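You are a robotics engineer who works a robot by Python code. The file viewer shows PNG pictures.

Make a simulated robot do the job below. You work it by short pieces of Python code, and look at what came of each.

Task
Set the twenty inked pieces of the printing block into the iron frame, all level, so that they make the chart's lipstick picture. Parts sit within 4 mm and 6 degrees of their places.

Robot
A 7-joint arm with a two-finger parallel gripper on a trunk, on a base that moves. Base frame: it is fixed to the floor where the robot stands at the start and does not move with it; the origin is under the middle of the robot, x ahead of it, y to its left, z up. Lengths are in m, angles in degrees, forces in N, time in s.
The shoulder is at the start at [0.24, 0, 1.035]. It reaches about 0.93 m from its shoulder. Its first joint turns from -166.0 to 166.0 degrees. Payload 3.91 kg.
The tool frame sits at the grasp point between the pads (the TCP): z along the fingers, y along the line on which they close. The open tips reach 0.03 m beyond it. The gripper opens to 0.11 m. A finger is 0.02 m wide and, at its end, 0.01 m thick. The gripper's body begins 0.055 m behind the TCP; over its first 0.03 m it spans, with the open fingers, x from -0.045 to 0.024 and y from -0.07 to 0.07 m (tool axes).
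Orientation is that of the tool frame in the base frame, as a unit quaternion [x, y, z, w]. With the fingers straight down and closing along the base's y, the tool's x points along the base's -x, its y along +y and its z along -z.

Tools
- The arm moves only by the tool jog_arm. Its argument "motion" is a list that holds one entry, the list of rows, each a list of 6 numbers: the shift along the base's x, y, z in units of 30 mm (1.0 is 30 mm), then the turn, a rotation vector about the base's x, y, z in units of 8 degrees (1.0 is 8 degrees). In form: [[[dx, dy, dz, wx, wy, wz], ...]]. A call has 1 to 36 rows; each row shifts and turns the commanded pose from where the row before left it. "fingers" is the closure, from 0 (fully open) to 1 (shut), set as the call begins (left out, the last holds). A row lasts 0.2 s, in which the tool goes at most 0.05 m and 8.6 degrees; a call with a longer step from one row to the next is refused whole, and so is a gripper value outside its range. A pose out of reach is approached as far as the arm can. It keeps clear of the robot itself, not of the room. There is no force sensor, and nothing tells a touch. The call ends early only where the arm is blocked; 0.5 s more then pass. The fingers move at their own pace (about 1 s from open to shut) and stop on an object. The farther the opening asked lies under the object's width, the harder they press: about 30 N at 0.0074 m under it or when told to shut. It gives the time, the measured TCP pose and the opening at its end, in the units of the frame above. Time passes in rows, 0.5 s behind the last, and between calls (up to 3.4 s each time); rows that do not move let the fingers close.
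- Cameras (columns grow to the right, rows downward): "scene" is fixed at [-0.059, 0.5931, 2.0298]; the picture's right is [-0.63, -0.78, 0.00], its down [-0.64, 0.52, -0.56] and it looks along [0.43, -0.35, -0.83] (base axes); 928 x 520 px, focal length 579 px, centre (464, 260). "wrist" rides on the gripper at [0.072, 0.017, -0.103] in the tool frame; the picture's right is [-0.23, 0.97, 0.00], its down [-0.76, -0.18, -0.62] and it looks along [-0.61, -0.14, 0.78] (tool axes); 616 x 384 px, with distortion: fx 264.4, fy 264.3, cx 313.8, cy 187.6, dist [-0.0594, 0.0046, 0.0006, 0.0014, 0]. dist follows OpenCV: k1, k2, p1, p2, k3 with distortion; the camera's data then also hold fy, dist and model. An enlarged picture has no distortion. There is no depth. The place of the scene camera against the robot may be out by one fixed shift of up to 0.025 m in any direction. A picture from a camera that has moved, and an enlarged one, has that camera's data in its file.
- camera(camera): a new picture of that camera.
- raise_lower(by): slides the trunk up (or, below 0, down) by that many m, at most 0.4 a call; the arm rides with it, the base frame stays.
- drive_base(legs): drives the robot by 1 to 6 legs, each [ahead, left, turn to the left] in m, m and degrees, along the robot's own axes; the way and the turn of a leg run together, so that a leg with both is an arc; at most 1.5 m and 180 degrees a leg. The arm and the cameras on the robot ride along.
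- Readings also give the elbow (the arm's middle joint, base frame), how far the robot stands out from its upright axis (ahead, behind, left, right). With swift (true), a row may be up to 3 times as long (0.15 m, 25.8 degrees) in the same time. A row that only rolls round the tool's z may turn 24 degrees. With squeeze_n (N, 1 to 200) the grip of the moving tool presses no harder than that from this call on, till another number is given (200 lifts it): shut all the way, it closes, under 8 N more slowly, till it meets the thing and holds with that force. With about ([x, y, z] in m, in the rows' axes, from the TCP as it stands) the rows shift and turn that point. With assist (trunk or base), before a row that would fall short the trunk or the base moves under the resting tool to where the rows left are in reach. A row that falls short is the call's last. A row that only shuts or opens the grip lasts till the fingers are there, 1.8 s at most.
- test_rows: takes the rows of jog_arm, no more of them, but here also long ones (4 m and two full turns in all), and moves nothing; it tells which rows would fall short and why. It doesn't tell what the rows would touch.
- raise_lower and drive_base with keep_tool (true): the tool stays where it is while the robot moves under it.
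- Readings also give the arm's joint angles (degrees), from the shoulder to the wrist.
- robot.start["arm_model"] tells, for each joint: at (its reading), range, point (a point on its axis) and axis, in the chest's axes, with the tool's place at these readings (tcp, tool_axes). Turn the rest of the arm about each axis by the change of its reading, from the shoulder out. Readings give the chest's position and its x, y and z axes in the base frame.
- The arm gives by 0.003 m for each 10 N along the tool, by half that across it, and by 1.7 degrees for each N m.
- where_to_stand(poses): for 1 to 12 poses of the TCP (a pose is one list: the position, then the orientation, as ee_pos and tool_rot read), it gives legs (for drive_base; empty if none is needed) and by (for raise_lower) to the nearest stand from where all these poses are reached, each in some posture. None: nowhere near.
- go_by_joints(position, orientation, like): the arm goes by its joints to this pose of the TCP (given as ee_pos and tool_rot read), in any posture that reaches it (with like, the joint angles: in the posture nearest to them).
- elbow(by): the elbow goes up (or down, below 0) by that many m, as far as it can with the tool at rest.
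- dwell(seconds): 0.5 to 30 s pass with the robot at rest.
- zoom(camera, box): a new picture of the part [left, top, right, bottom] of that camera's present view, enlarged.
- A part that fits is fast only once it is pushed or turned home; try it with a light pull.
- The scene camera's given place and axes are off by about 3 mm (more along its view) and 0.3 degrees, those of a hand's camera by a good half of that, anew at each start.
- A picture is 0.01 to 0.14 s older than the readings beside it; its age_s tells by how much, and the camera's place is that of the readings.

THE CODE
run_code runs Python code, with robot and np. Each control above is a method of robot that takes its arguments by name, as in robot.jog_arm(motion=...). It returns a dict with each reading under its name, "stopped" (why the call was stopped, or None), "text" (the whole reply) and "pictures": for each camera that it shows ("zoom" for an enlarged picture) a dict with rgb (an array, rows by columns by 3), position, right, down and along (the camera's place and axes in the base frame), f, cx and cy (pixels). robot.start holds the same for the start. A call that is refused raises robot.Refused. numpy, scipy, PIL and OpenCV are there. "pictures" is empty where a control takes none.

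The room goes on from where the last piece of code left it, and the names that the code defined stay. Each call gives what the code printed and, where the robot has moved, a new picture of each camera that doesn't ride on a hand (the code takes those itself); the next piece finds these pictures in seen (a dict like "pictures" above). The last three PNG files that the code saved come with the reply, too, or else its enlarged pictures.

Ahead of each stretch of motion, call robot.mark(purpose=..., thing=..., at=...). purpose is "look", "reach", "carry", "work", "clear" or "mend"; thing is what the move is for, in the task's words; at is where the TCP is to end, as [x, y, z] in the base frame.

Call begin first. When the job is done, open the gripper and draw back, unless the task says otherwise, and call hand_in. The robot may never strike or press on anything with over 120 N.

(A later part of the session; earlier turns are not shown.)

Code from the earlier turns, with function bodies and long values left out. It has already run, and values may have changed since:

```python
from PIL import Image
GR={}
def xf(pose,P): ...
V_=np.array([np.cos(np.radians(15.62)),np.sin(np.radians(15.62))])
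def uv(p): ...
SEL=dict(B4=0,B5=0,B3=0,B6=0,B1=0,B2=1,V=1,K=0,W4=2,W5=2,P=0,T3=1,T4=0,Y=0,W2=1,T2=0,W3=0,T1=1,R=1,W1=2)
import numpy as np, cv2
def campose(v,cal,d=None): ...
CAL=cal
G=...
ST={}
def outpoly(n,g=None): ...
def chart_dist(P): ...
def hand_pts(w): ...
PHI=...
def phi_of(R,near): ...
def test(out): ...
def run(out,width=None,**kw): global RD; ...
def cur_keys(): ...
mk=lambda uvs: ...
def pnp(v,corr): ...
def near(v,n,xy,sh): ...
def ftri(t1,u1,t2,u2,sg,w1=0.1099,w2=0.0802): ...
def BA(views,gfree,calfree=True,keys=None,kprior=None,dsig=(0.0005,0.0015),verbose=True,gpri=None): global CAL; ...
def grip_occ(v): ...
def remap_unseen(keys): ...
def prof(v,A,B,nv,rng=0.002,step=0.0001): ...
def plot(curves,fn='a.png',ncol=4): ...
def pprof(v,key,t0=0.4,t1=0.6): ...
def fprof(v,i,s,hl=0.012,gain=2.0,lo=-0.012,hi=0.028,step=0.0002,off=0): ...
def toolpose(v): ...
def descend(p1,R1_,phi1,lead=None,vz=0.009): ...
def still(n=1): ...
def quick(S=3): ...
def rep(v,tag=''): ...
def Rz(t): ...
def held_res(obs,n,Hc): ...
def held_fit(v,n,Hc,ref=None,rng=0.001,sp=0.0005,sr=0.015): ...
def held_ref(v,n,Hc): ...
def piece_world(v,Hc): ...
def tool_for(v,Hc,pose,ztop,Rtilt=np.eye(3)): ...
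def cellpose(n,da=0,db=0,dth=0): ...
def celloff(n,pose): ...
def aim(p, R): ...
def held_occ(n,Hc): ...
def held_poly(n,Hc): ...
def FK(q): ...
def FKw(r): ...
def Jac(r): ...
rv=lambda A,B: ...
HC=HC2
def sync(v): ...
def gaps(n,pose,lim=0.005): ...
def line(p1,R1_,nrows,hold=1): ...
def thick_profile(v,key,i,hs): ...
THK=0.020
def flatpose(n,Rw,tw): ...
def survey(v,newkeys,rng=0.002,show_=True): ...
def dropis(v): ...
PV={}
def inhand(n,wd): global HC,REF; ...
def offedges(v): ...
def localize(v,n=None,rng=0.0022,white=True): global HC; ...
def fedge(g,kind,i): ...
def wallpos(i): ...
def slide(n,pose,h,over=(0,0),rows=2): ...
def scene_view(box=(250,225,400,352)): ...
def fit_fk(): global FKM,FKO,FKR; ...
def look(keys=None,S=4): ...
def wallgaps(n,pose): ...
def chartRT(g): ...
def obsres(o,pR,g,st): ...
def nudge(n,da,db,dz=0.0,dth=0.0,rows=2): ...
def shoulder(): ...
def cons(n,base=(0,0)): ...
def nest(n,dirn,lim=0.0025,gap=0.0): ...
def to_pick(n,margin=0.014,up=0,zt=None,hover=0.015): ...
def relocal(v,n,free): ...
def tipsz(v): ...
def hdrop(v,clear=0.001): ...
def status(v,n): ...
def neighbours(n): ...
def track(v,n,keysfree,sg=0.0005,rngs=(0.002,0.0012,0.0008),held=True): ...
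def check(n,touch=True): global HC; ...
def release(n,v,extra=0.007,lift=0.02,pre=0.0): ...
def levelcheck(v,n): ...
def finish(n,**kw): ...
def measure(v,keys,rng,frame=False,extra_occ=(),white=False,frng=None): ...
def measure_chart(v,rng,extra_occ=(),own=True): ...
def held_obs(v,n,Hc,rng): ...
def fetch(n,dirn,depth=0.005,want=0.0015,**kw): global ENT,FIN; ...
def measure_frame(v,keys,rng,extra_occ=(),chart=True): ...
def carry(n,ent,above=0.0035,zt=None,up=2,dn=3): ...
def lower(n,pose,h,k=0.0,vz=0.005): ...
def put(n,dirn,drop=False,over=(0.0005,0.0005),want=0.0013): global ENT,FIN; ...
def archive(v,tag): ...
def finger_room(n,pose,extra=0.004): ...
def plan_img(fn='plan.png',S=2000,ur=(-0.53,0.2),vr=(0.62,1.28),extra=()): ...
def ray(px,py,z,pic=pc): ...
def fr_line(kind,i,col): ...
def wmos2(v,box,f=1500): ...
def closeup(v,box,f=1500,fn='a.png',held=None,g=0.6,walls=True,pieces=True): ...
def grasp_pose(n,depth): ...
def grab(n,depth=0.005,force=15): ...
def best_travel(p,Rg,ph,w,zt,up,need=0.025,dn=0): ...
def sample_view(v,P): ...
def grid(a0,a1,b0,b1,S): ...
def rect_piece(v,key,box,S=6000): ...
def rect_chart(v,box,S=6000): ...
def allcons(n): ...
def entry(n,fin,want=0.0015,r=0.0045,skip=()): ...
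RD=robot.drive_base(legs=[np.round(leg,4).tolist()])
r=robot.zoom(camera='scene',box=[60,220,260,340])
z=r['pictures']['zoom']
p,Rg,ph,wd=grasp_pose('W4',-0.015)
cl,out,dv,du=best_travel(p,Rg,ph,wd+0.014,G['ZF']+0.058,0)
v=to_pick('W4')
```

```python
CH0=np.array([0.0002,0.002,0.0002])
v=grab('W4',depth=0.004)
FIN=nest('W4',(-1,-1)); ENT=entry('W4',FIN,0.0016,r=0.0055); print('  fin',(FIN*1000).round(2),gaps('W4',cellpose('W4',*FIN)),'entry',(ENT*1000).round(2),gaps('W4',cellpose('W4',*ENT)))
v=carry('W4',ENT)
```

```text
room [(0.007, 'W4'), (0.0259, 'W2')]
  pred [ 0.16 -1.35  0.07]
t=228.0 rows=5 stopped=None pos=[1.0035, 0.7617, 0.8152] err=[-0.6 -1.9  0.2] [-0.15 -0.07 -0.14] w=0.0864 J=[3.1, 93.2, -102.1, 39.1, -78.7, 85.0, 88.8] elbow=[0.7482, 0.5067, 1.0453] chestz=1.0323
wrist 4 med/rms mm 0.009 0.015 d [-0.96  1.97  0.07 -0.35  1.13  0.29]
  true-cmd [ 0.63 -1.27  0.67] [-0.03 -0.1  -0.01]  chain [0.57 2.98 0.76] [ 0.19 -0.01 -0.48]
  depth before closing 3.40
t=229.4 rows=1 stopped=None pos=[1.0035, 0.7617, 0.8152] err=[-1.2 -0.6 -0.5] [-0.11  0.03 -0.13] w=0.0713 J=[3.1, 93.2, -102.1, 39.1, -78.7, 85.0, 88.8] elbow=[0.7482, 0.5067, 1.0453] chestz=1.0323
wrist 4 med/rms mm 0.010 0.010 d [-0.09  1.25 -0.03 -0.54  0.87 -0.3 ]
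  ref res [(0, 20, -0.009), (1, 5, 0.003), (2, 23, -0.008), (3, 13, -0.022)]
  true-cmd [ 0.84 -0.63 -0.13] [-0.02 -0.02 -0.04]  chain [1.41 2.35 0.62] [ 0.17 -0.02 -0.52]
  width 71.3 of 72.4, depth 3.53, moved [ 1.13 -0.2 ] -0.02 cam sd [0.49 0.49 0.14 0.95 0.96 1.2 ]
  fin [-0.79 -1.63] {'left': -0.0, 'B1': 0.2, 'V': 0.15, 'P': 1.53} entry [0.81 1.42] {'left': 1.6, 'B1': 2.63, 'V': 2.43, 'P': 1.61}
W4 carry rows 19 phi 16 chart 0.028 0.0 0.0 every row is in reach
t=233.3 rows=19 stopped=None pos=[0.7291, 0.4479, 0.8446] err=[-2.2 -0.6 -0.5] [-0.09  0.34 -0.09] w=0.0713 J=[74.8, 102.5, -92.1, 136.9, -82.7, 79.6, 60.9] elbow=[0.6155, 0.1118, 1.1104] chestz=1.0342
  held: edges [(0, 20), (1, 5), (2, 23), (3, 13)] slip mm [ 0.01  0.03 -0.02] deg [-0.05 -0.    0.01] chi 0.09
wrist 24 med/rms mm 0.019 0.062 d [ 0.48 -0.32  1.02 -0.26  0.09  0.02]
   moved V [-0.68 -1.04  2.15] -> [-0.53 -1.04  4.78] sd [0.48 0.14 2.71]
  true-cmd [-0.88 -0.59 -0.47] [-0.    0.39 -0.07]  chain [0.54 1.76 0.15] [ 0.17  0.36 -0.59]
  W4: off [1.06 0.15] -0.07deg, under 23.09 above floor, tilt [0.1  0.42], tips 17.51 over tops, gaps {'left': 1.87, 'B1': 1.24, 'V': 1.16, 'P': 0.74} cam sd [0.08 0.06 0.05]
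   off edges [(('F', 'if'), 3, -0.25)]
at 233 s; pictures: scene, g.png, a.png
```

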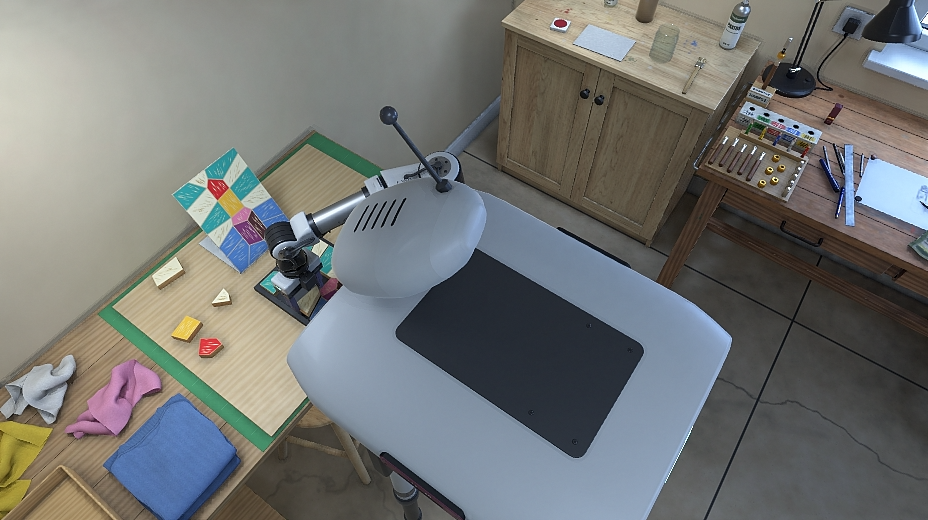

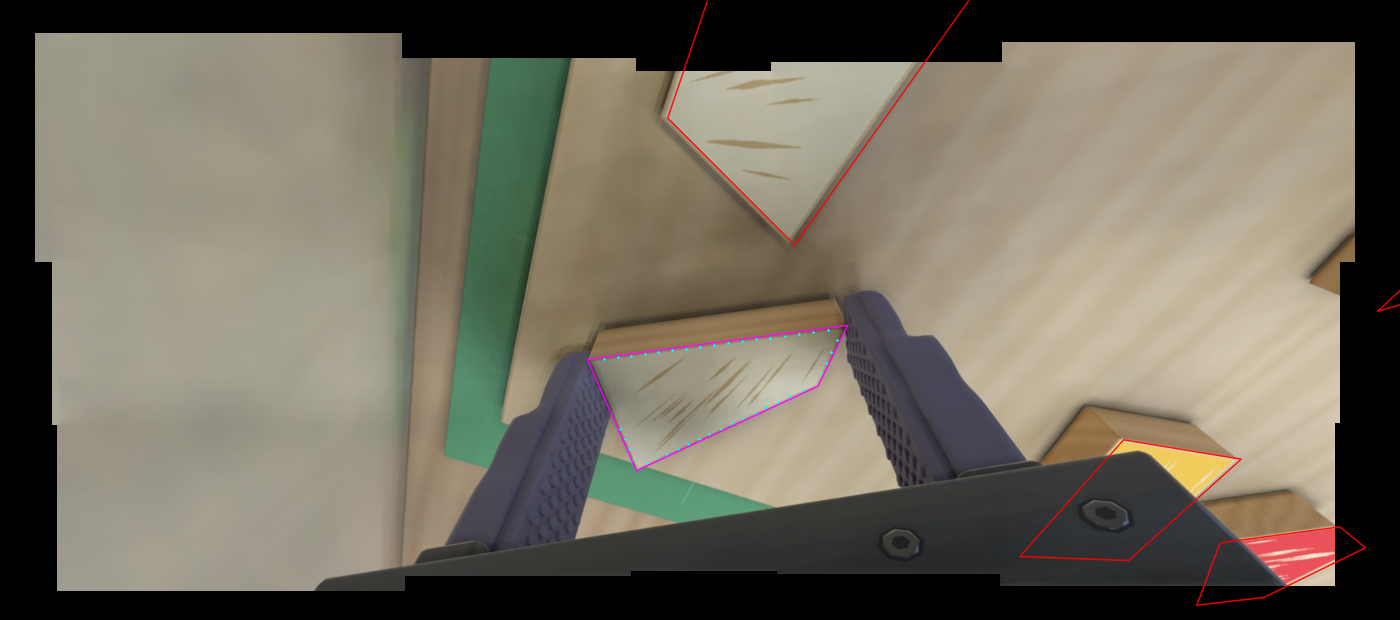

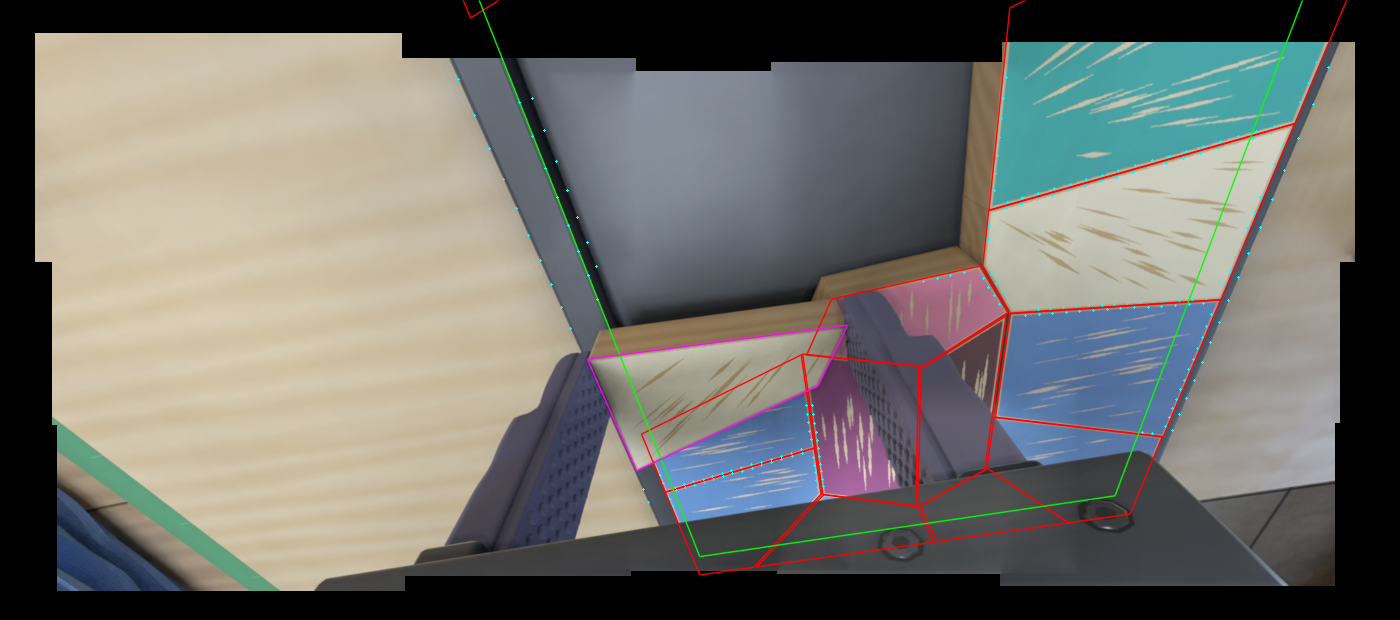

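```python
v=lower('W4',cellpose('W4',0.0008,0.002),hdrop(PV['W4'][-1],0.0016))
FIN=nest('W4',(-1,-1)); print(FIN)
v=slide('W4',cellpose('W4',*FIN),hdrop(PV['W4'][-1],0.0012),over=(-0.0005,-0.0005))
```

```text
move [  1.37   0.75 -15.99] pred [0. 0. 0.]
t=234.6 rows=6 stopped=None pos=[0.7319, 0.448, 0.8295] err=[ 0.1 -0.7  0.9] [ 0.01 -0.41 -0.09] w=0.0713 J=[74.4, 101.6, -94.7, 137.0, -85.9, 78.2, 61.6] elbow=[0.6125, 0.1103, 1.1045] chestz=1.0342
  held: edges [(0, 20), (1, 5), (2, 23), (3, 13)] slip mm [-0.01  0.    0.  ] deg [-0.   -0.02  0.01] chi 0.08
wrist 20 med/rms mm 0.010 0.064 d [ 0.52 -0.03 -0.1   0.91 -1.23  0.18]
  true-cmd [ 0.72 -0.71  0.38] [ 0.07 -0.27 -0.07]  chain [1.25 1.05 0.53] [ 0.23  0.1  -0.67]
  W4: off [1.67 2.73] -0.06deg, under 7.35 above floor, tilt [-0.03 -0.27], tips 1.94 over tops, gaps {'left': 2.48, 'B1': 3.55, 'V': 3.52, 'P': 1.49} cam sd [0.11 0.05 0.06]
   off edges [(('F', 'if'), 3, -0.29)]
[-0.00079221 -0.00177131]
  move [-5.39  1.55 -0.76] [-0.05  0.27  0.06]
t=235.4 rows=3 stopped=None pos=[0.7263, 0.4487, 0.8283] err=[-0.8 -0.8  0.1] [-0.22 -0.56  0.04] w=0.0713 J=[74.3, 101.7, -94.8, 137.9, -86.3, 78.1, 62.5] elbow=[0.617, 0.1116, 1.1059] chestz=1.0342
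  held: edges [(0, 20), (1, 5), (2, 23), (3, 11)] slip mm [0.02 0.   0.01] deg [-0.    0.01 -0.  ] chi 0.08
wrist 19 med/rms mm 0.010 0.065 d [ 0.59  0.26  0.05 -0.29  0.08 -1.44]
  true-cmd [ 0.23 -0.3  -0.33] [-0.08 -0.47  0.02]  chain [1.49 0.75 0.2 ] [ 0.16 -0.37 -0.65]
  W4: off [-0.75 -1.78] 0.02deg, under 6.22 above floor, tilt [-0.2  -0.43], tips 0.72 over tops, gaps {'left': 0.03, 'B1': 0.08, 'V': 0.17, 'P': 1.45} cam sd [0.11 0.05 0.06]
   off edges [(('F', 'if'), 3, -0.28)]
at 235 s; pictures: scene, a.png
```

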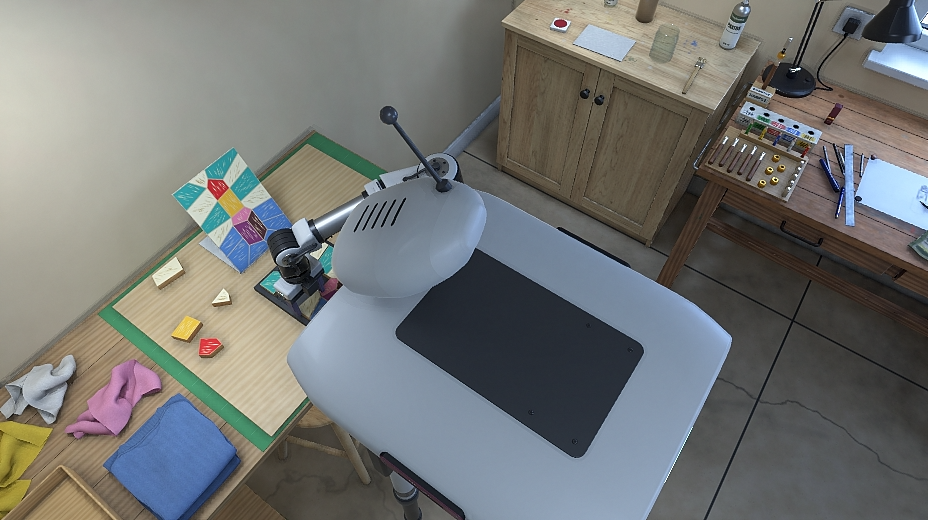

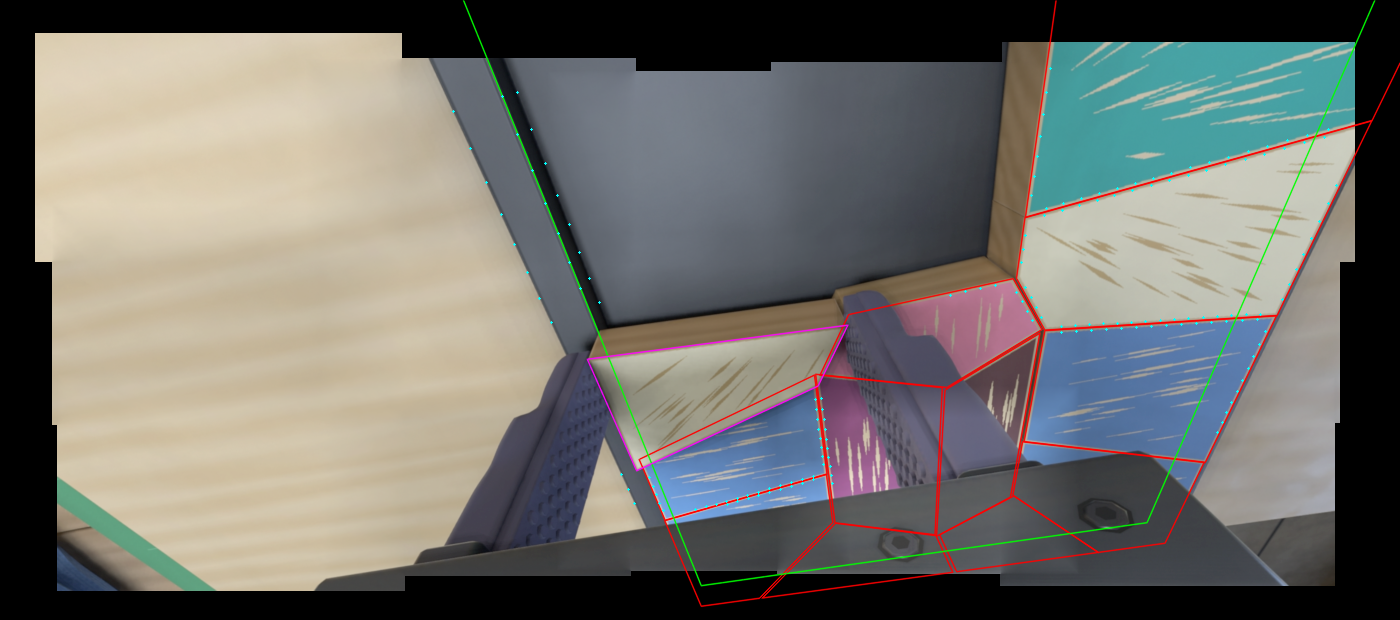

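```python
finish('W4')
print(finger_room('T3',cellpose('T3',-0.0008,-0.002)), GR['T3'][SEL['T3']], PHI['T3'])
```

```text
t=237.0 rows=5 stopped=None pos=[0.7265, 0.4496, 0.8483] err=[-0.9  0.4  0.4] [ 0.15  0.3  -0.09] w=0.0783 J=[74.8, 102.9, -91.4, 137.5, -82.5, 79.4, 61.6] elbow=[0.614, 0.1092, 1.1149] chestz=1.0342
wrist 32 med/rms mm 0.020 0.060 d [ 0.32  1.04 -0.39 -0.73  1.2  -1.03]
   moved W4 [-0.75 -1.78  0.33] -> [-0.56 -1.2  12.15] sd [0.04 0.03 1.07]
  true-cmd [0.63 1.55 0.51] [ 0.22  0.44 -0.05]  chain [2.12 2.3  0.71] [ 0.38  0.07 -0.7 ]
   off edges [(('F', 'if'), 3, -0.2)]
   level W4: edges 4 dz 0.04+-0.16 tilt [-0.08  0.14] [0.23 0.44]
  SET W4 [-0.56 -1.2 ] 0.7 {'left': 0.02, 'B1': 0.21, 'V': 0.75, 'P': 1.7}
[(6.9, 'W4'), (13.3, 'P'), (29.9, 'W5')] {'c': array([-0.05689603,  0.02085417]), 'n': array([1.00000000e+00, 2.76490626e-05]), 'w': np.float64(0.07057113866854133), 'kind': 'par25', 'off': np.float64(-1.0414308604132089e-05), 'blk': ['W2', 'Y']} (-77, 16)
at 237 s; pictures: scene, z.png
```

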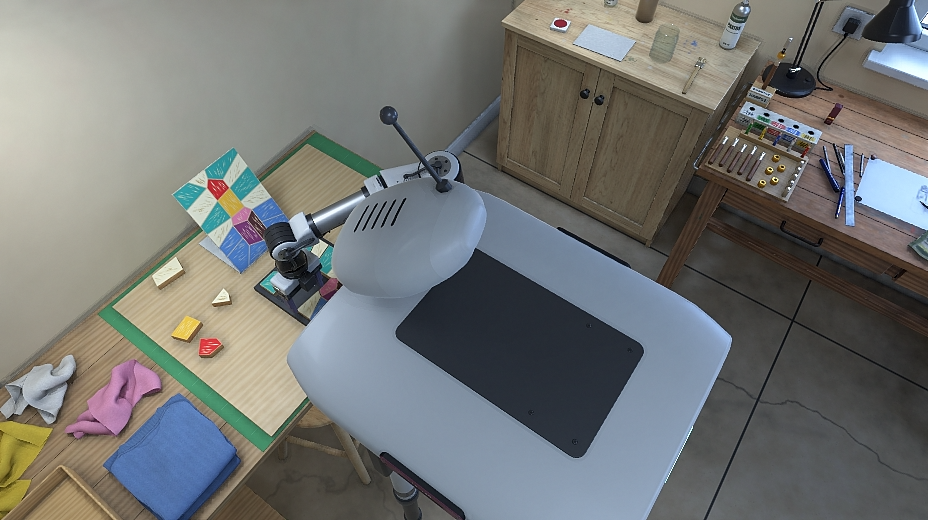

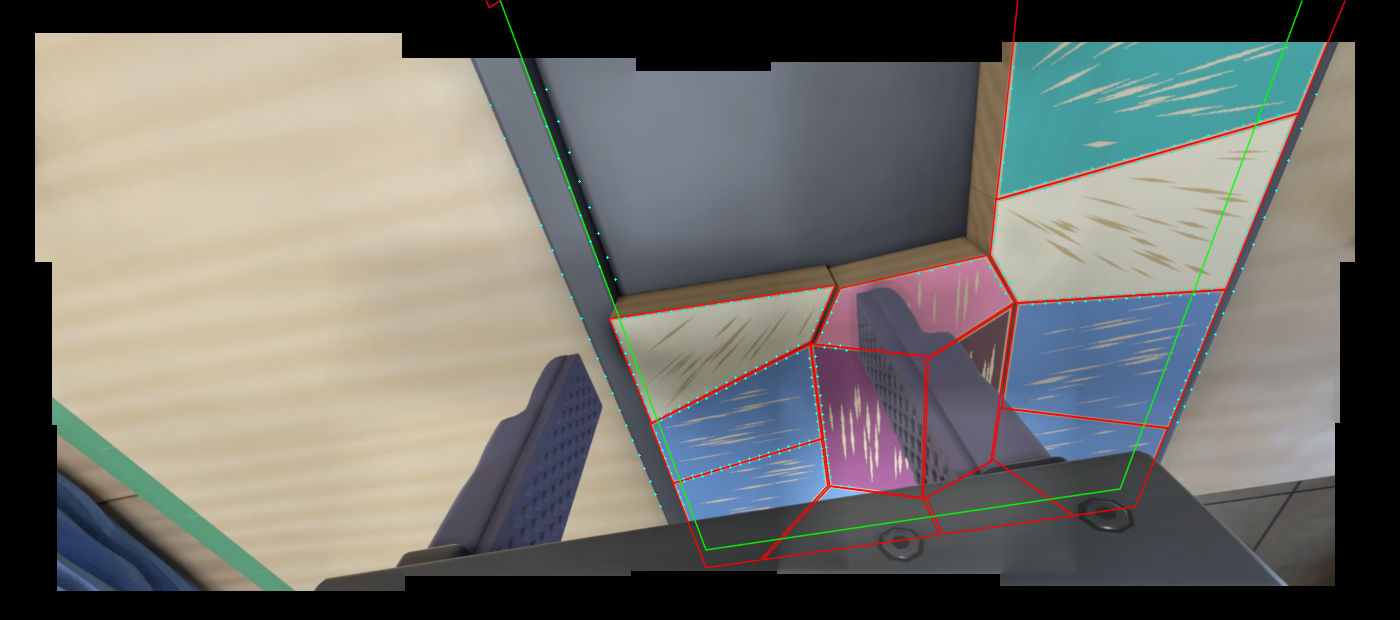

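```python
CH0=np.array([0.001,0.0012,0.0003])
v=fetch('T3',(-1,-1),depth=0.005,want=0.002)
```

```text
T3 rows 14 phi -77 chart 0.158 0.0 0.0 every row is in reach
t=240.0 rows=14 stopped=None pos=[0.7892, 0.2146, 0.8327] err=[-3.2 -2.6 -1.4] [-0.09  0.07 -0.02] w=0.0861 J=[99.1, 104.7, -97.8, 119.1, -80.7, 76.3, 110.5] elbow=[0.4786, 0.0518, 1.1198] chestz=1.0314
wrist 5 med/rms mm 0.007 0.011 d [-0.32  0.32  0.52  0.58 -0.26  0.78]
   ('T3', 'b') shift [-0.2  -0.13] -0.12 deg sd [0.51 0.17 1.48]
  true-cmd [-3.05 -3.   -1.52] [-0.06  0.    0.08]  chain [-0.93 -0.7  -0.81] [ 0.32  0.08 -0.62]
  room [(0.0068, 'T3'), (0.3485, 'W1')]
  pred [1.16 1.14 0.66]
t=241.0 rows=5 stopped=None pos=[0.7913, 0.2182, 0.8147] err=[0.3 2.2 1.3] [-0.02  0.16  0.35] w=0.0861 J=[98.1, 103.5, -100.0, 118.9, -82.8, 75.0, 111.2] elbow=[0.4823, 0.0491, 1.1083] chestz=1.0313
wrist 4 med/rms mm 0.011 0.017 d [-0.32 -0.91 -0.21  0.05 -0.22 -2.01]
  true-cmd [0.87 0.84 1.14] [-0.12 -0.01  0.32]  chain [-0.07  0.14  0.33] [ 0.2   0.07 -0.3 ]
  depth before closing 4.52
t=242.2 rows=1 stopped=None pos=[0.7914, 0.2181, 0.8148] err=[-0.5  1.3  0.2] [ 0.34  0.28 -0.13] w=0.0715 J=[98.0, 103.4, -100.0, 118.7, -82.5, 75.1, 111.1] elbow=[0.4823, 0.0491, 1.1083] chestz=1.0314
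wrist 3 med/rms mm 0.015 0.028 d [ 0.7  -0.39 -0.42 -0.41 -0.97  1.02]
  ref res [(0, 23, 0.01), (1, 16, 0.021), (2, 24, 0.009), (3, 6, -0.103)]
  true-cmd [-0.67 -0.46 -0.21] [ 0.23  0.18 -0.1 ]  chain [-0.74 -0.32  0.12] [ 0.43  0.25 -0.4 ]
  width 71.5 of 72.4, depth 4.73, moved [-0.84 -0.4 ] -0.04 cam sd [0.49 0.49 0.15 0.95 0.96 1.2 ]
  fin [-0.85 -1.11] {'left': -0.0, 'W4': 0.0, 'P': 1.97} entry [1.15 0.74] {'left': 2.0, 'W4': 2.01, 'P': 3.21}
T3 carry rows 19 phi 16 chart 0.148 0.0 0.0 every row is in reach
t=246.1 rows=19 stopped=None pos=[0.7576, 0.4561, 0.8451] err=[1.1 0.9 1.2] [ 0.05 -0.   -0.41] w=0.0715 J=[71.6, 101.8, -92.1, 131.7, -82.5, 80.8, 59.2] elbow=[0.6293, 0.1221, 1.1041] chestz=1.0318
  held: edges [(0, 23), (1, 14), (2, 24), (3, 7)] slip mm [-0.   -0.03 -0.04] deg [-0.04  0.04 -0.02] chi 0.07
wrist 25 med/rms mm 0.022 0.059 d [ 0.05  0.94  1.16  0.92 -0.37  0.46]
  true-cmd [1.68 1.56 1.01] [ 0.14 -0.03 -0.35]  chain [0.94 1.23 1.14] [ 0.57  0.22 -0.75]
  T3: off [-0.01  2.76] -0.37deg, under 24.46 above floor, tilt [ 0.17 -0.03], tips 17.90 over tops, gaps {'left': 0.73, 'W4': 3.7} cam sd [0.06 0.05 0.04]
   off edges [(('F', 'if'), 3, -0.19)]
at 246 s; pictures: scene, g.png, a.png
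```

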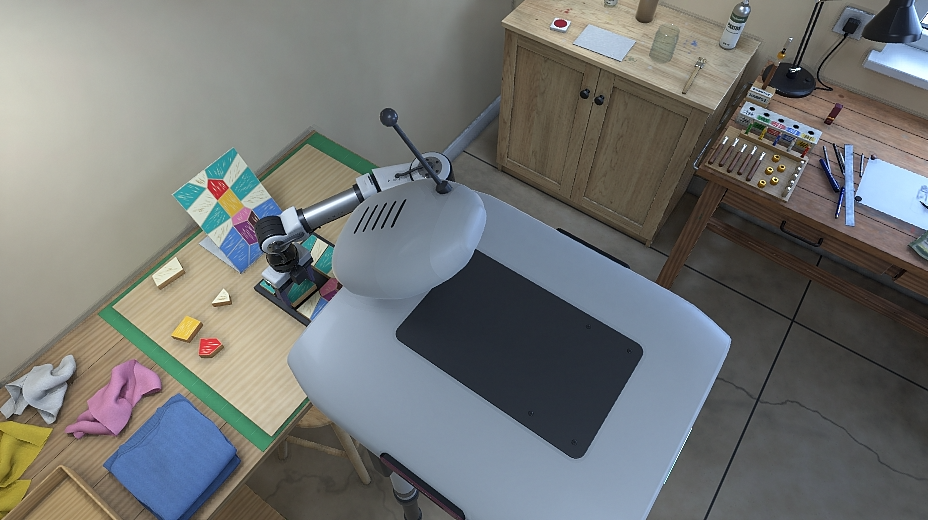

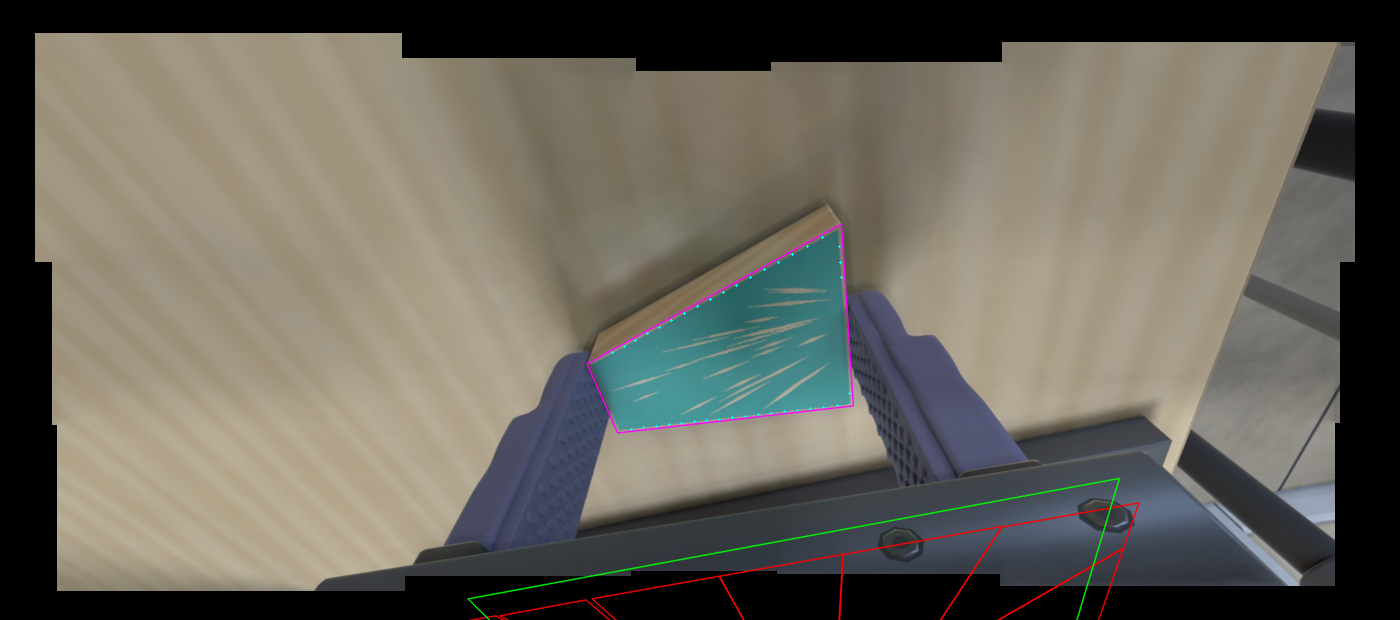

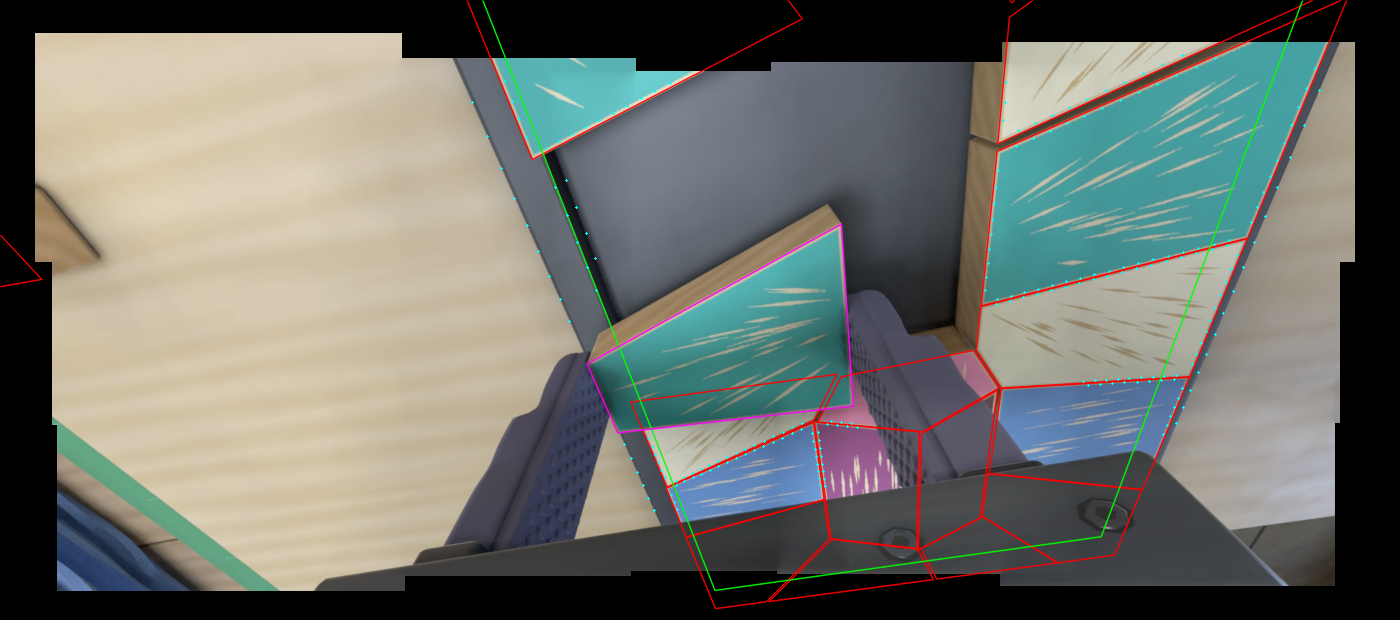

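```python
v=put('T3',(-1,-1),over=(0.0005,0.0012),want=0.0018)
```

```text
move [ -1.86  -1.38 -22.87] pred [0. 0. 0.]
t=247.7 rows=7 stopped=None pos=[0.7546, 0.4549, 0.8215] err=[-1.7 -0.4 -0.5] [ 0.21 -0.05  0.04] w=0.0715 J=[71.4, 100.4, -95.5, 132.2, -85.9, 79.1, 59.3] elbow=[0.6352, 0.1226, 1.0932] chestz=1.0318
  held: edges [(0, 23), (1, 13), (2, 24), (3, 7)] slip mm [ 0.   -0.   -0.01] deg [-0.01  0.01 -0.  ] chi 0.07
wrist 24 med/rms mm 0.019 0.056 d [-1.3   0.99 -0.34 -0.1  -1.58 -1.13]
  true-cmd [-0.15 -0.52 -0.13] [0.21 0.01 0.12]  chain [0.79 0.71 1.  ] [ 0.78  0.24 -0.62]
  T3: off [1.24 0.35] 0.12deg, under 1.44 above floor, tilt [ 0.22 -0.04], tips -5.10 over tops, gaps {'left': 2.09, 'W4': 1.71, 'P': 2.87} cam sd [0.06 0.05 0.04]
   off edges [(('F', 'it'), 3, 0.18), (('F', 'if'), 3, -0.2)]
  move [-3.29  1.95 -0.66] [-0.22 -0.02 -0.12]
t=248.4 rows=3 stopped=None pos=[0.7514, 0.4556, 0.8207] err=[-1.4 -1.2 -0.5] [-0.57 -0.15  0.04] w=0.0715 J=[70.9, 100.7, -95.8, 132.7, -86.2, 79.4, 60.4] elbow=[0.6364, 0.126, 1.0981] chestz=1.0318
  held: edges [(0, 23), (1, 15), (2, 24), (3, 7)] slip mm [ 0. -0. -0.] deg [-0.01 -0.01  0.  ] chi 0.07
wrist 24 med/rms mm 0.018 0.057 d [ 0.38  0.49  0.13 -0.57  0.14 -2.27]
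   moved W4 [-0.59 -1.18 11.28] -> [-0.79 -1.63  2.16] sd [0.06 0.03 1.59]
  true-cmd [ 0.4  -0.49 -0.18] [-0.54 -0.1   0.09]  chain [1.19 0.22 0.82] [ 0.25  0.13 -0.54]
  T3: off [-0.34 -2.11] 0.09deg, under 0.65 above floor, tilt [-0.55  0.05], tips -6.45 over tops, gaps {'left': 0.51, 'W4': -0.03, 'P': 0.96} cam sd [0.06 0.04 0.04]
   off edges [(('F', 'it'), 3, 0.17), (('F', 'if'), 3, -0.21)]
at 248 s; pictures: scene, a.png
```

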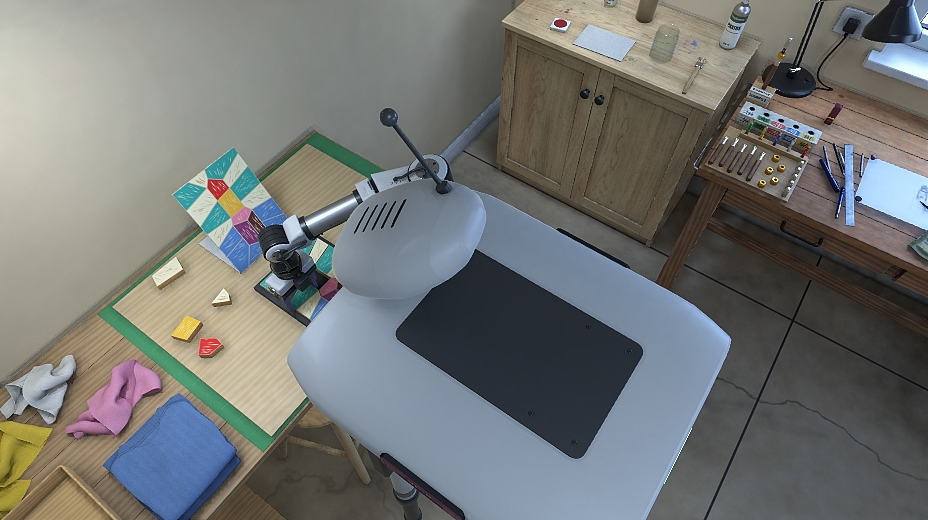

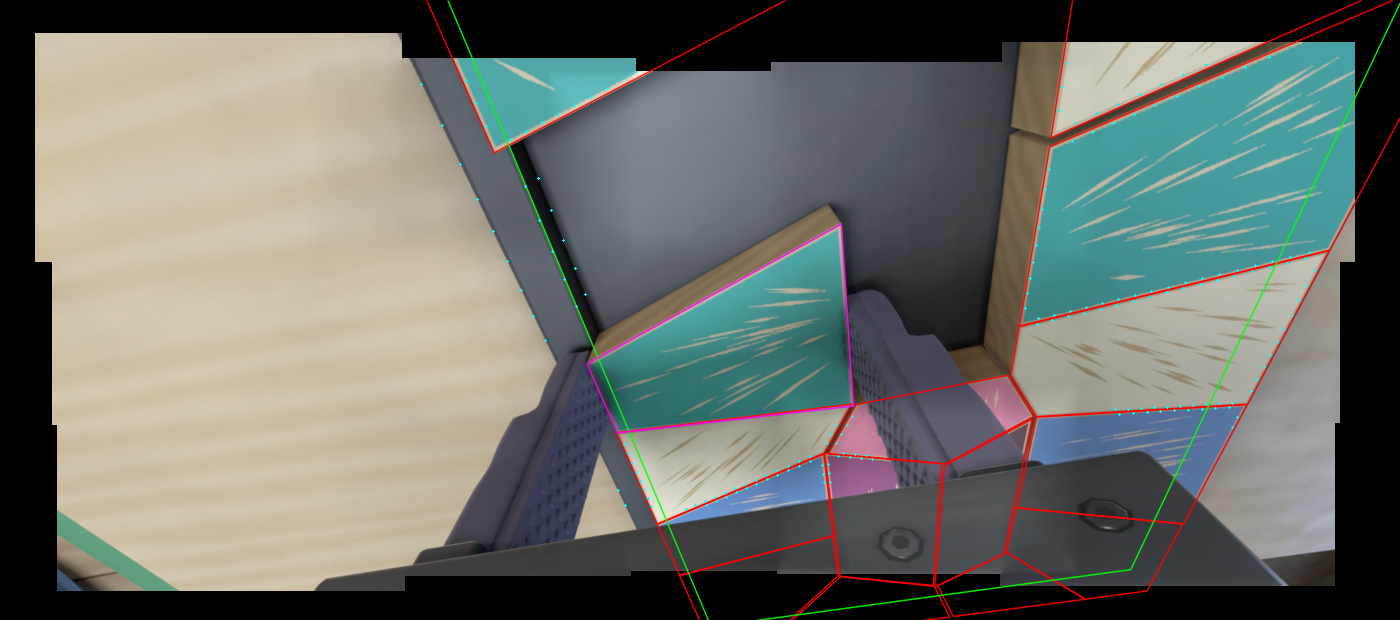

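```python
v=nudge('T3',-0.0008,0.0002,-0.0001,-0.05)
po,zb=flatpose('T3',*piece_world(v,HC))
if wallgaps('T3',po)[3]<0.0003: finish('T3')
```

```text
t=249.1 rows=3 stopped=None pos=[0.7513, 0.4561, 0.8206] err=[-1.9 -1.  -0.4] [-0.04 -0.05 -0.  ] w=0.0715 J=[70.7, 100.7, -95.8, 132.7, -86.2, 79.4, 60.5] elbow=[0.6366, 0.1252, 1.0967] chestz=1.0318
  held: edges [(0, 23), (1, 14), (2, 24), (3, 7)] slip mm [0.02 0.   0.01] deg [0.01 0.   0.  ] chi 0.07
wrist 24 med/rms mm 0.018 0.057 d [ 0.36  0.45  0.08 -0.54  0.08 -2.18]
  true-cmd [-0.08 -0.33  0.01] [0.01 0.04 0.04]  chain [ 1.11 -0.11  0.83] [ 0.26  0.18 -0.5 ]
  T3: off [-0.83 -2.11] 0.08deg, under 0.57 above floor, tilt [-0.53  0.08], tips -6.54 over tops, gaps {'left': 0.02, 'W4': 0.09, 'P': 1.4} cam sd [0.06 0.04 0.04]
   off edges [(('F', 'it'), 3, 0.17), (('F', 'if'), 3, -0.2)]
t=250.8 rows=5 stopped=None pos=[0.7497, 0.4582, 0.8404] err=[-3.4  1.4 -0.6] [-0.05 -0.1  -0.04] w=0.0834 J=[71.1, 102.1, -92.8, 132.8, -83.1, 80.6, 60.2] elbow=[0.6333, 0.1238, 1.1027] chestz=1.0318
wrist 32 med/rms mm 0.019 0.054 d [ 0.44  0.29 -0.55 -0.79 -0.79  0.3 ]
   moved T3 [-0.83 -2.11  1.35] -> [-0.72 -2.32 -0.47] sd [0.03 0.03 1.08]
  true-cmd [-0.89  1.71  0.15] [ 0.03 -0.01 -0.  ]  chain [0.22 1.6  0.98] [ 0.29  0.16 -0.5 ]
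   off edges [(('F', 'if'), 3, -0.19)]
   level T3: edges 4 dz 0.06+-0.16 tilt [ 0.2  -0.12] [0.26 0.3 ]
  SET T3 [-0.72 -2.32] -0.03 {'left': 0.13, 'W4': -0.13, 'P': 1.23}
at 251 s; pictures: scene, a.png, z.png
```

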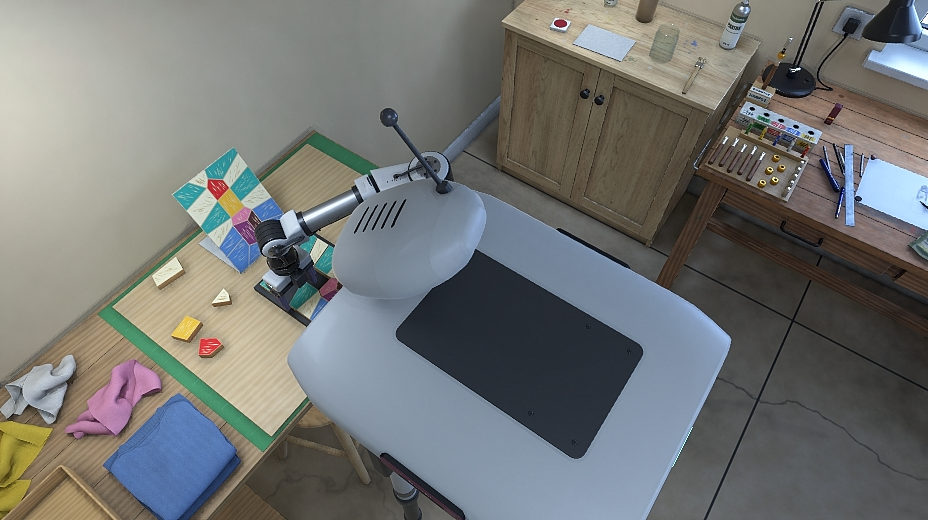

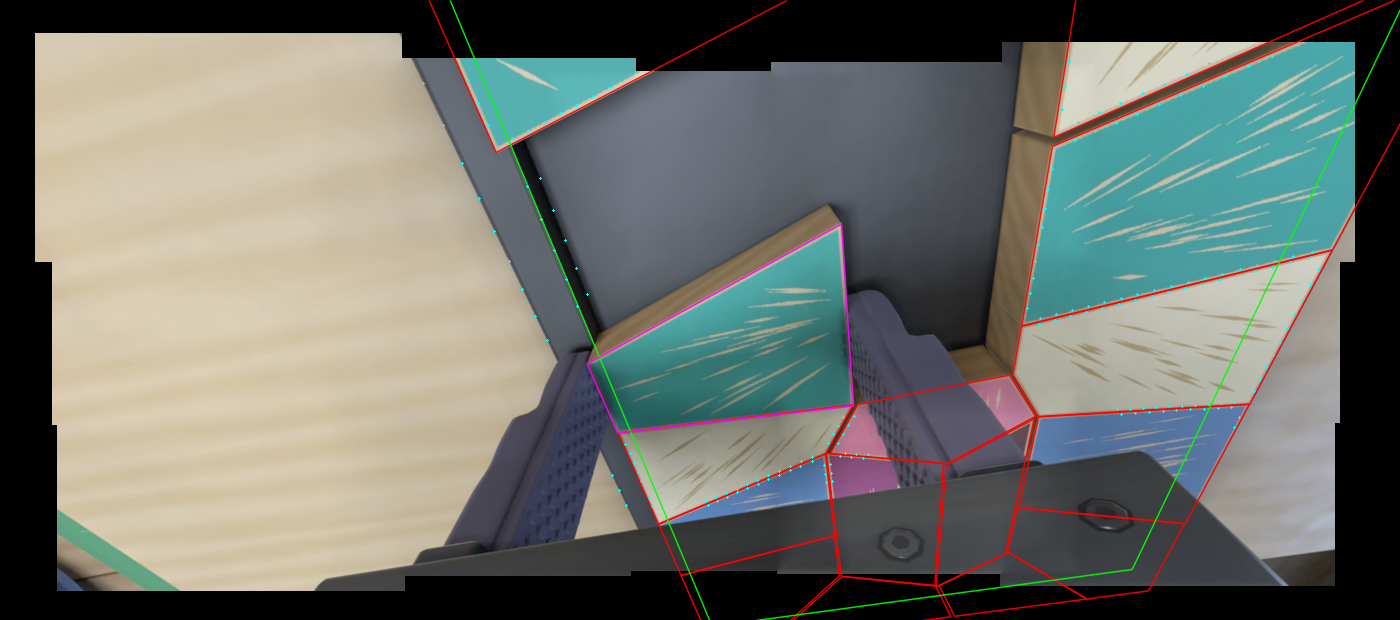

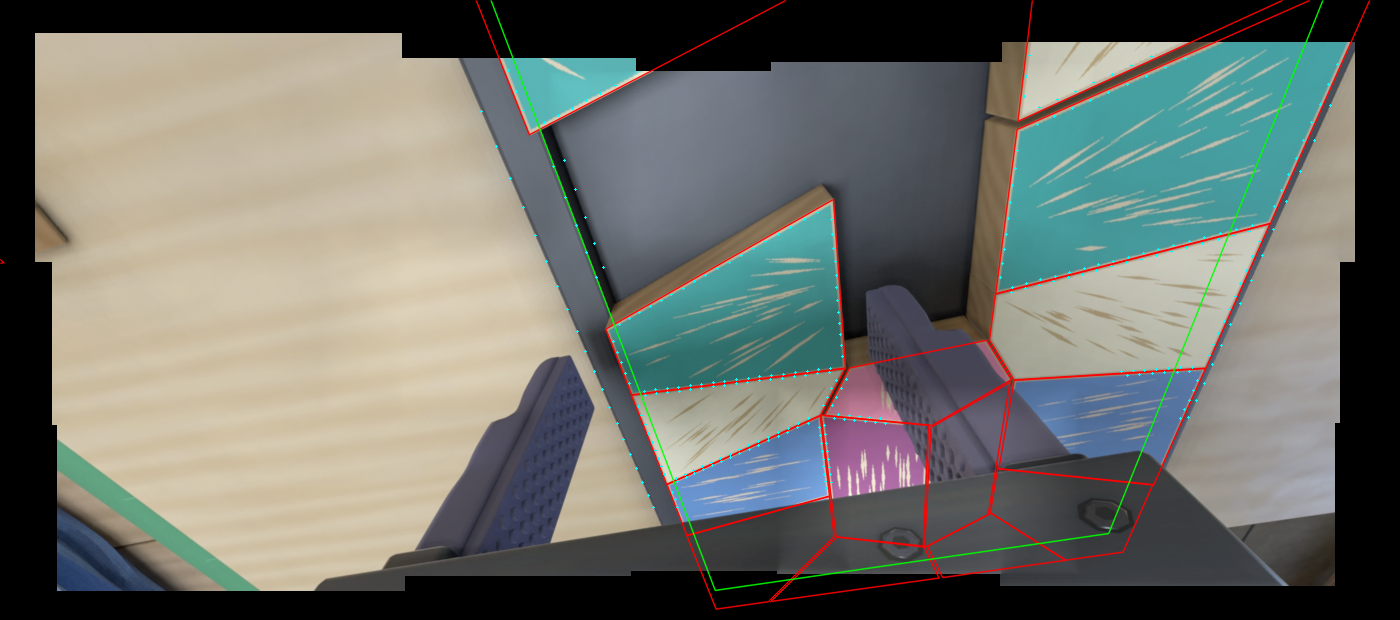

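```python
PHI['W2']=(177,16); CH0=np.array([0.0005,0.0015,0.0005])
p,Rg,ph,wd=grasp_pose('W2',-0.015)
cl,out,dv,du=best_travel(p,Rg,ph,wd+0.014,G['ZF']+0.058,0); mv=max(((hand_pts(wd+0.014)@o[1].T+o[0])[:,:2]@V_).max() for o in out); print(len(out),cl,dv,du,mv,test(out+[(grasp_pose('W2',0.005)[0],Rg,ph)]))
print([(k_,np.round(A[np.argmax(A[:,2])]*[1,1,1000],2)) for k_,A in allcons('W2').items()],finger_room('W2',cellpose('W2',-0.0008,-0.001)))
if mv<1.258 and cl>0.015:
    v=to_pick('W2')
    print([(o['key'],o['i'],len(o['xy']),round(float(obsres(o,campose(v,CAL),G,ST).mean()*1000),2)) for o in v['obs']])
```

```text
21 0.025 0.0 -0.04 1.2545915122176936 every row is in reach
[('left', array([1. , 0. , 0.8])), ('T1', array([ 0.16, -0.99,  1.35])), ('T3', array([-0.29,  0.96,  2.61]))] [(2.6, 'T3'), (8.6, 'T1'), (29.1, 'T2')]
W2 rows 22 phi 177 chart 0.025 0.0 -0.04 every row is in reach
t=255.4 rows=22 stopped=None pos=[1.0385, 0.6878, 0.8327] err=[ 0.4  0.1 -1.4] [-0.11  0.23 -0.25] w=0.0868 J=[11.3, 91.9, -93.7, 41.2, -85.9, 89.3, -131.6] elbow=[0.7597, 0.4593, 1.0411] chestz=1.0318
wrist 4 med/rms mm 0.007 0.012 d [-0.22 -0.58  0.24  0.28 -0.21 -0.62]
   ('W2', 'b') shift [-0.41 -1.14] -0.03 deg sd [0.52 0.53 1.58]
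  true-cmd [-1.18 -0.88 -1.74] [-0.26  0.26 -0.29]  chain [-0.96  0.72 -0.76] [ 0.03  0.42 -0.8 ]
[(('W2', 'b'), 0, 18, -0.01), (('W2', 'b'), 1, 8, 0.01), (('W2', 'b'), 2, 17, -0.01), (('W2', 'b'), 3, 11, 0.01)]
at 255 s; pictures: scene, a.png
```

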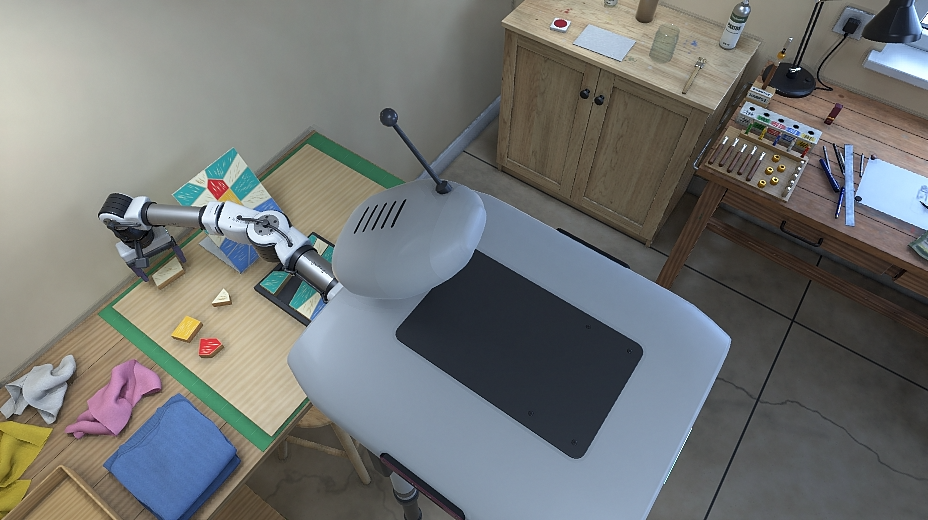

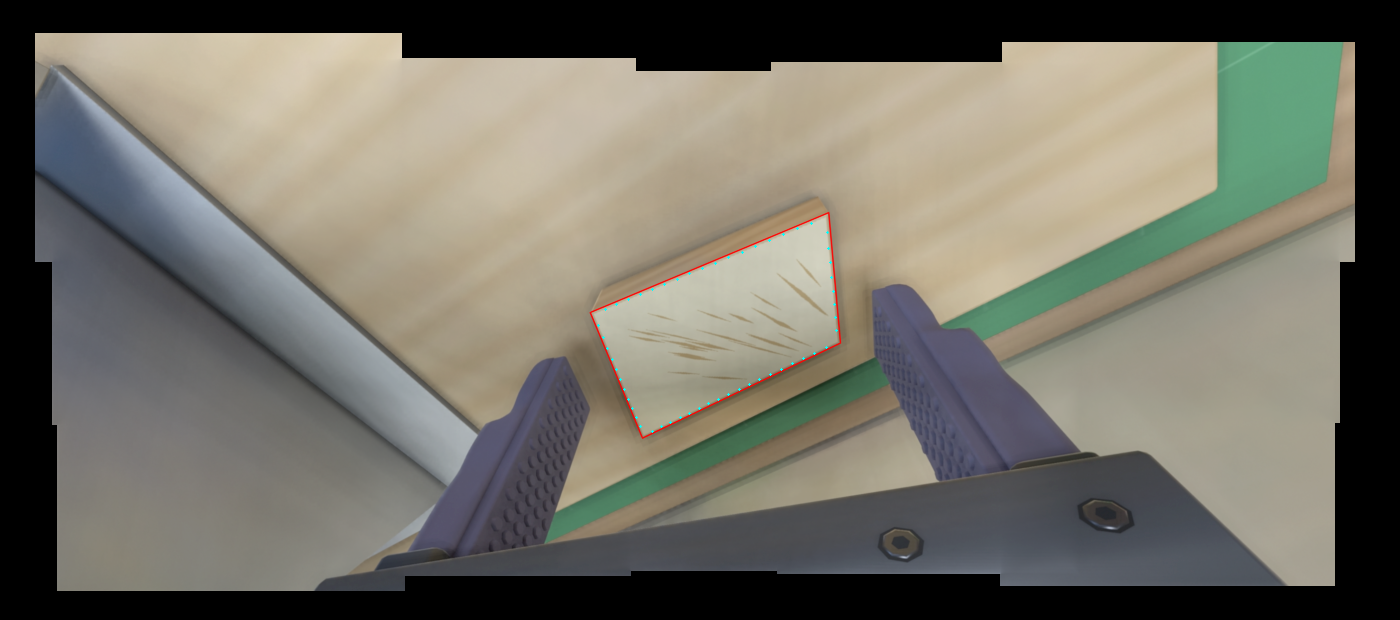

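```python
v=grab('W2',depth=0.005)
FIN=np.array([-0.0008,-0.0007]); ENT=entry('W2',FIN,0.0018); print('entry',(ENT*1000).round(2),gaps('W2',cellpose('W2',*ENT)))
p,Rg=tool_for(v,HC,cellpose('W2',*ENT),G['ZF']+THK+0.0035); ph=phi_of(Rg,PHI['W2'][1])
cl,out,dv,du=best_travel(p,Rg,ph,RD['gripper_width'],p[2]+0.022,2,dn=3); mv=max(((hand_pts(0.072)@o[1].T+o[0])[:,:2]@V_).max() for o in out); print(len(out),cl,dv,du,mv)
if mv<1.26: v=carry('W2',ENT)
```

```text
room [(0.0071, 'W2'), (0.1249, 'W1')]
  pred [0.88 0.47 0.76]
t=256.6 rows=5 stopped=None pos=[1.0372, 0.687, 0.8134] err=[0.4 0.9 0. ] [ 0.23 -0.12  0.23] w=0.0868 J=[11.7, 90.5, -94.1, 42.1, -86.5, 87.4, -131.6] elbow=[0.7605, 0.4531, 1.0301] chestz=1.0318
wrist 4 med/rms mm 0.011 0.015 d [-0.02 -1.33  0.22 -0.55 -0.32 -0.14]
  true-cmd [-0.03  1.02  0.66] [ 0.16 -0.08  0.2 ]  chain [-0.99  1.74 -0.1 ] [ 0.18  0.34 -0.6 ]
  depth before closing 5.09
t=258.0 rows=1 stopped=None pos=[1.0372, 0.687, 0.8133] err=[ 0.4 -0.1 -0.7] [ 0.07 -0.04  0.03] w=0.0716 J=[11.7, 90.5, -94.2, 42.2, -86.5, 87.3, -131.6] elbow=[0.7605, 0.4531, 1.0301] chestz=1.0318
wrist 4 med/rms mm 0.011 0.014 d [-0.44 -0.34  0.23 -0.47 -0.81  0.96]
  ref res [(0, 24, -0.008), (1, 10, 0.027), (2, 23, -0.006), (3, 14, 0.018)]
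  true-cmd [-0.43  1.09 -0.04] [ 0.02 -0.05  0.06]  chain [-1.42  2.83 -0.14] [ 0.2   0.29 -0.54]
  width 71.6 of 72.5, depth 5.14, moved [-0.36  1.43] 0.11 cam sd [0.49 0.49 0.13 0.95 0.93 1.2 ]
entry [ 1.  -0.5] {'left': 1.8, 'T1': 2.01, 'T3': 1.84}
26 0.025 0.0 -0.04 1.2524883015229615
W2 carry rows 27 phi 16 chart 0.025 0.0 -0.04 every row is in reach
t=263.6 rows=27 stopped=None pos=[0.7975, 0.4629, 0.843] err=[ 1.5 -3.5 -0.5] [ 0.17  0.16 -0.11] w=0.0716 J=[67.4, 102.0, -94.3, 124.2, -82.2, 80.1, 55.3] elbow=[0.6473, 0.1384, 1.1067] chestz=1.0352
  held: edges [(0, 24), (1, 11), (2, 23), (3, 14)] slip mm [-0.02  0.07 -0.01] deg [-0.08 -0.03  0.02] chi 0.09
wrist 27 med/rms mm 0.022 0.038 d [ 0.89  0.14 -0.75 -0.12  0.33  1.02]
  true-cmd [ 2.01 -2.63 -0.76] [0.07 0.18 0.04]  chain [ 0.59  0.2  -0.91] [ 0.27  0.47 -0.5 ]
  W2: off [3.98 0.65] 0.06deg, under 22.73 above floor, tilt [0.09 0.23], tips 15.66 over tops, gaps {'left': 4.77, 'T1': 1.41, 'T3': 1.99} cam sd [0.06 0.04 0.03]
at 264 s; pictures: scene, g.png, a.png
```

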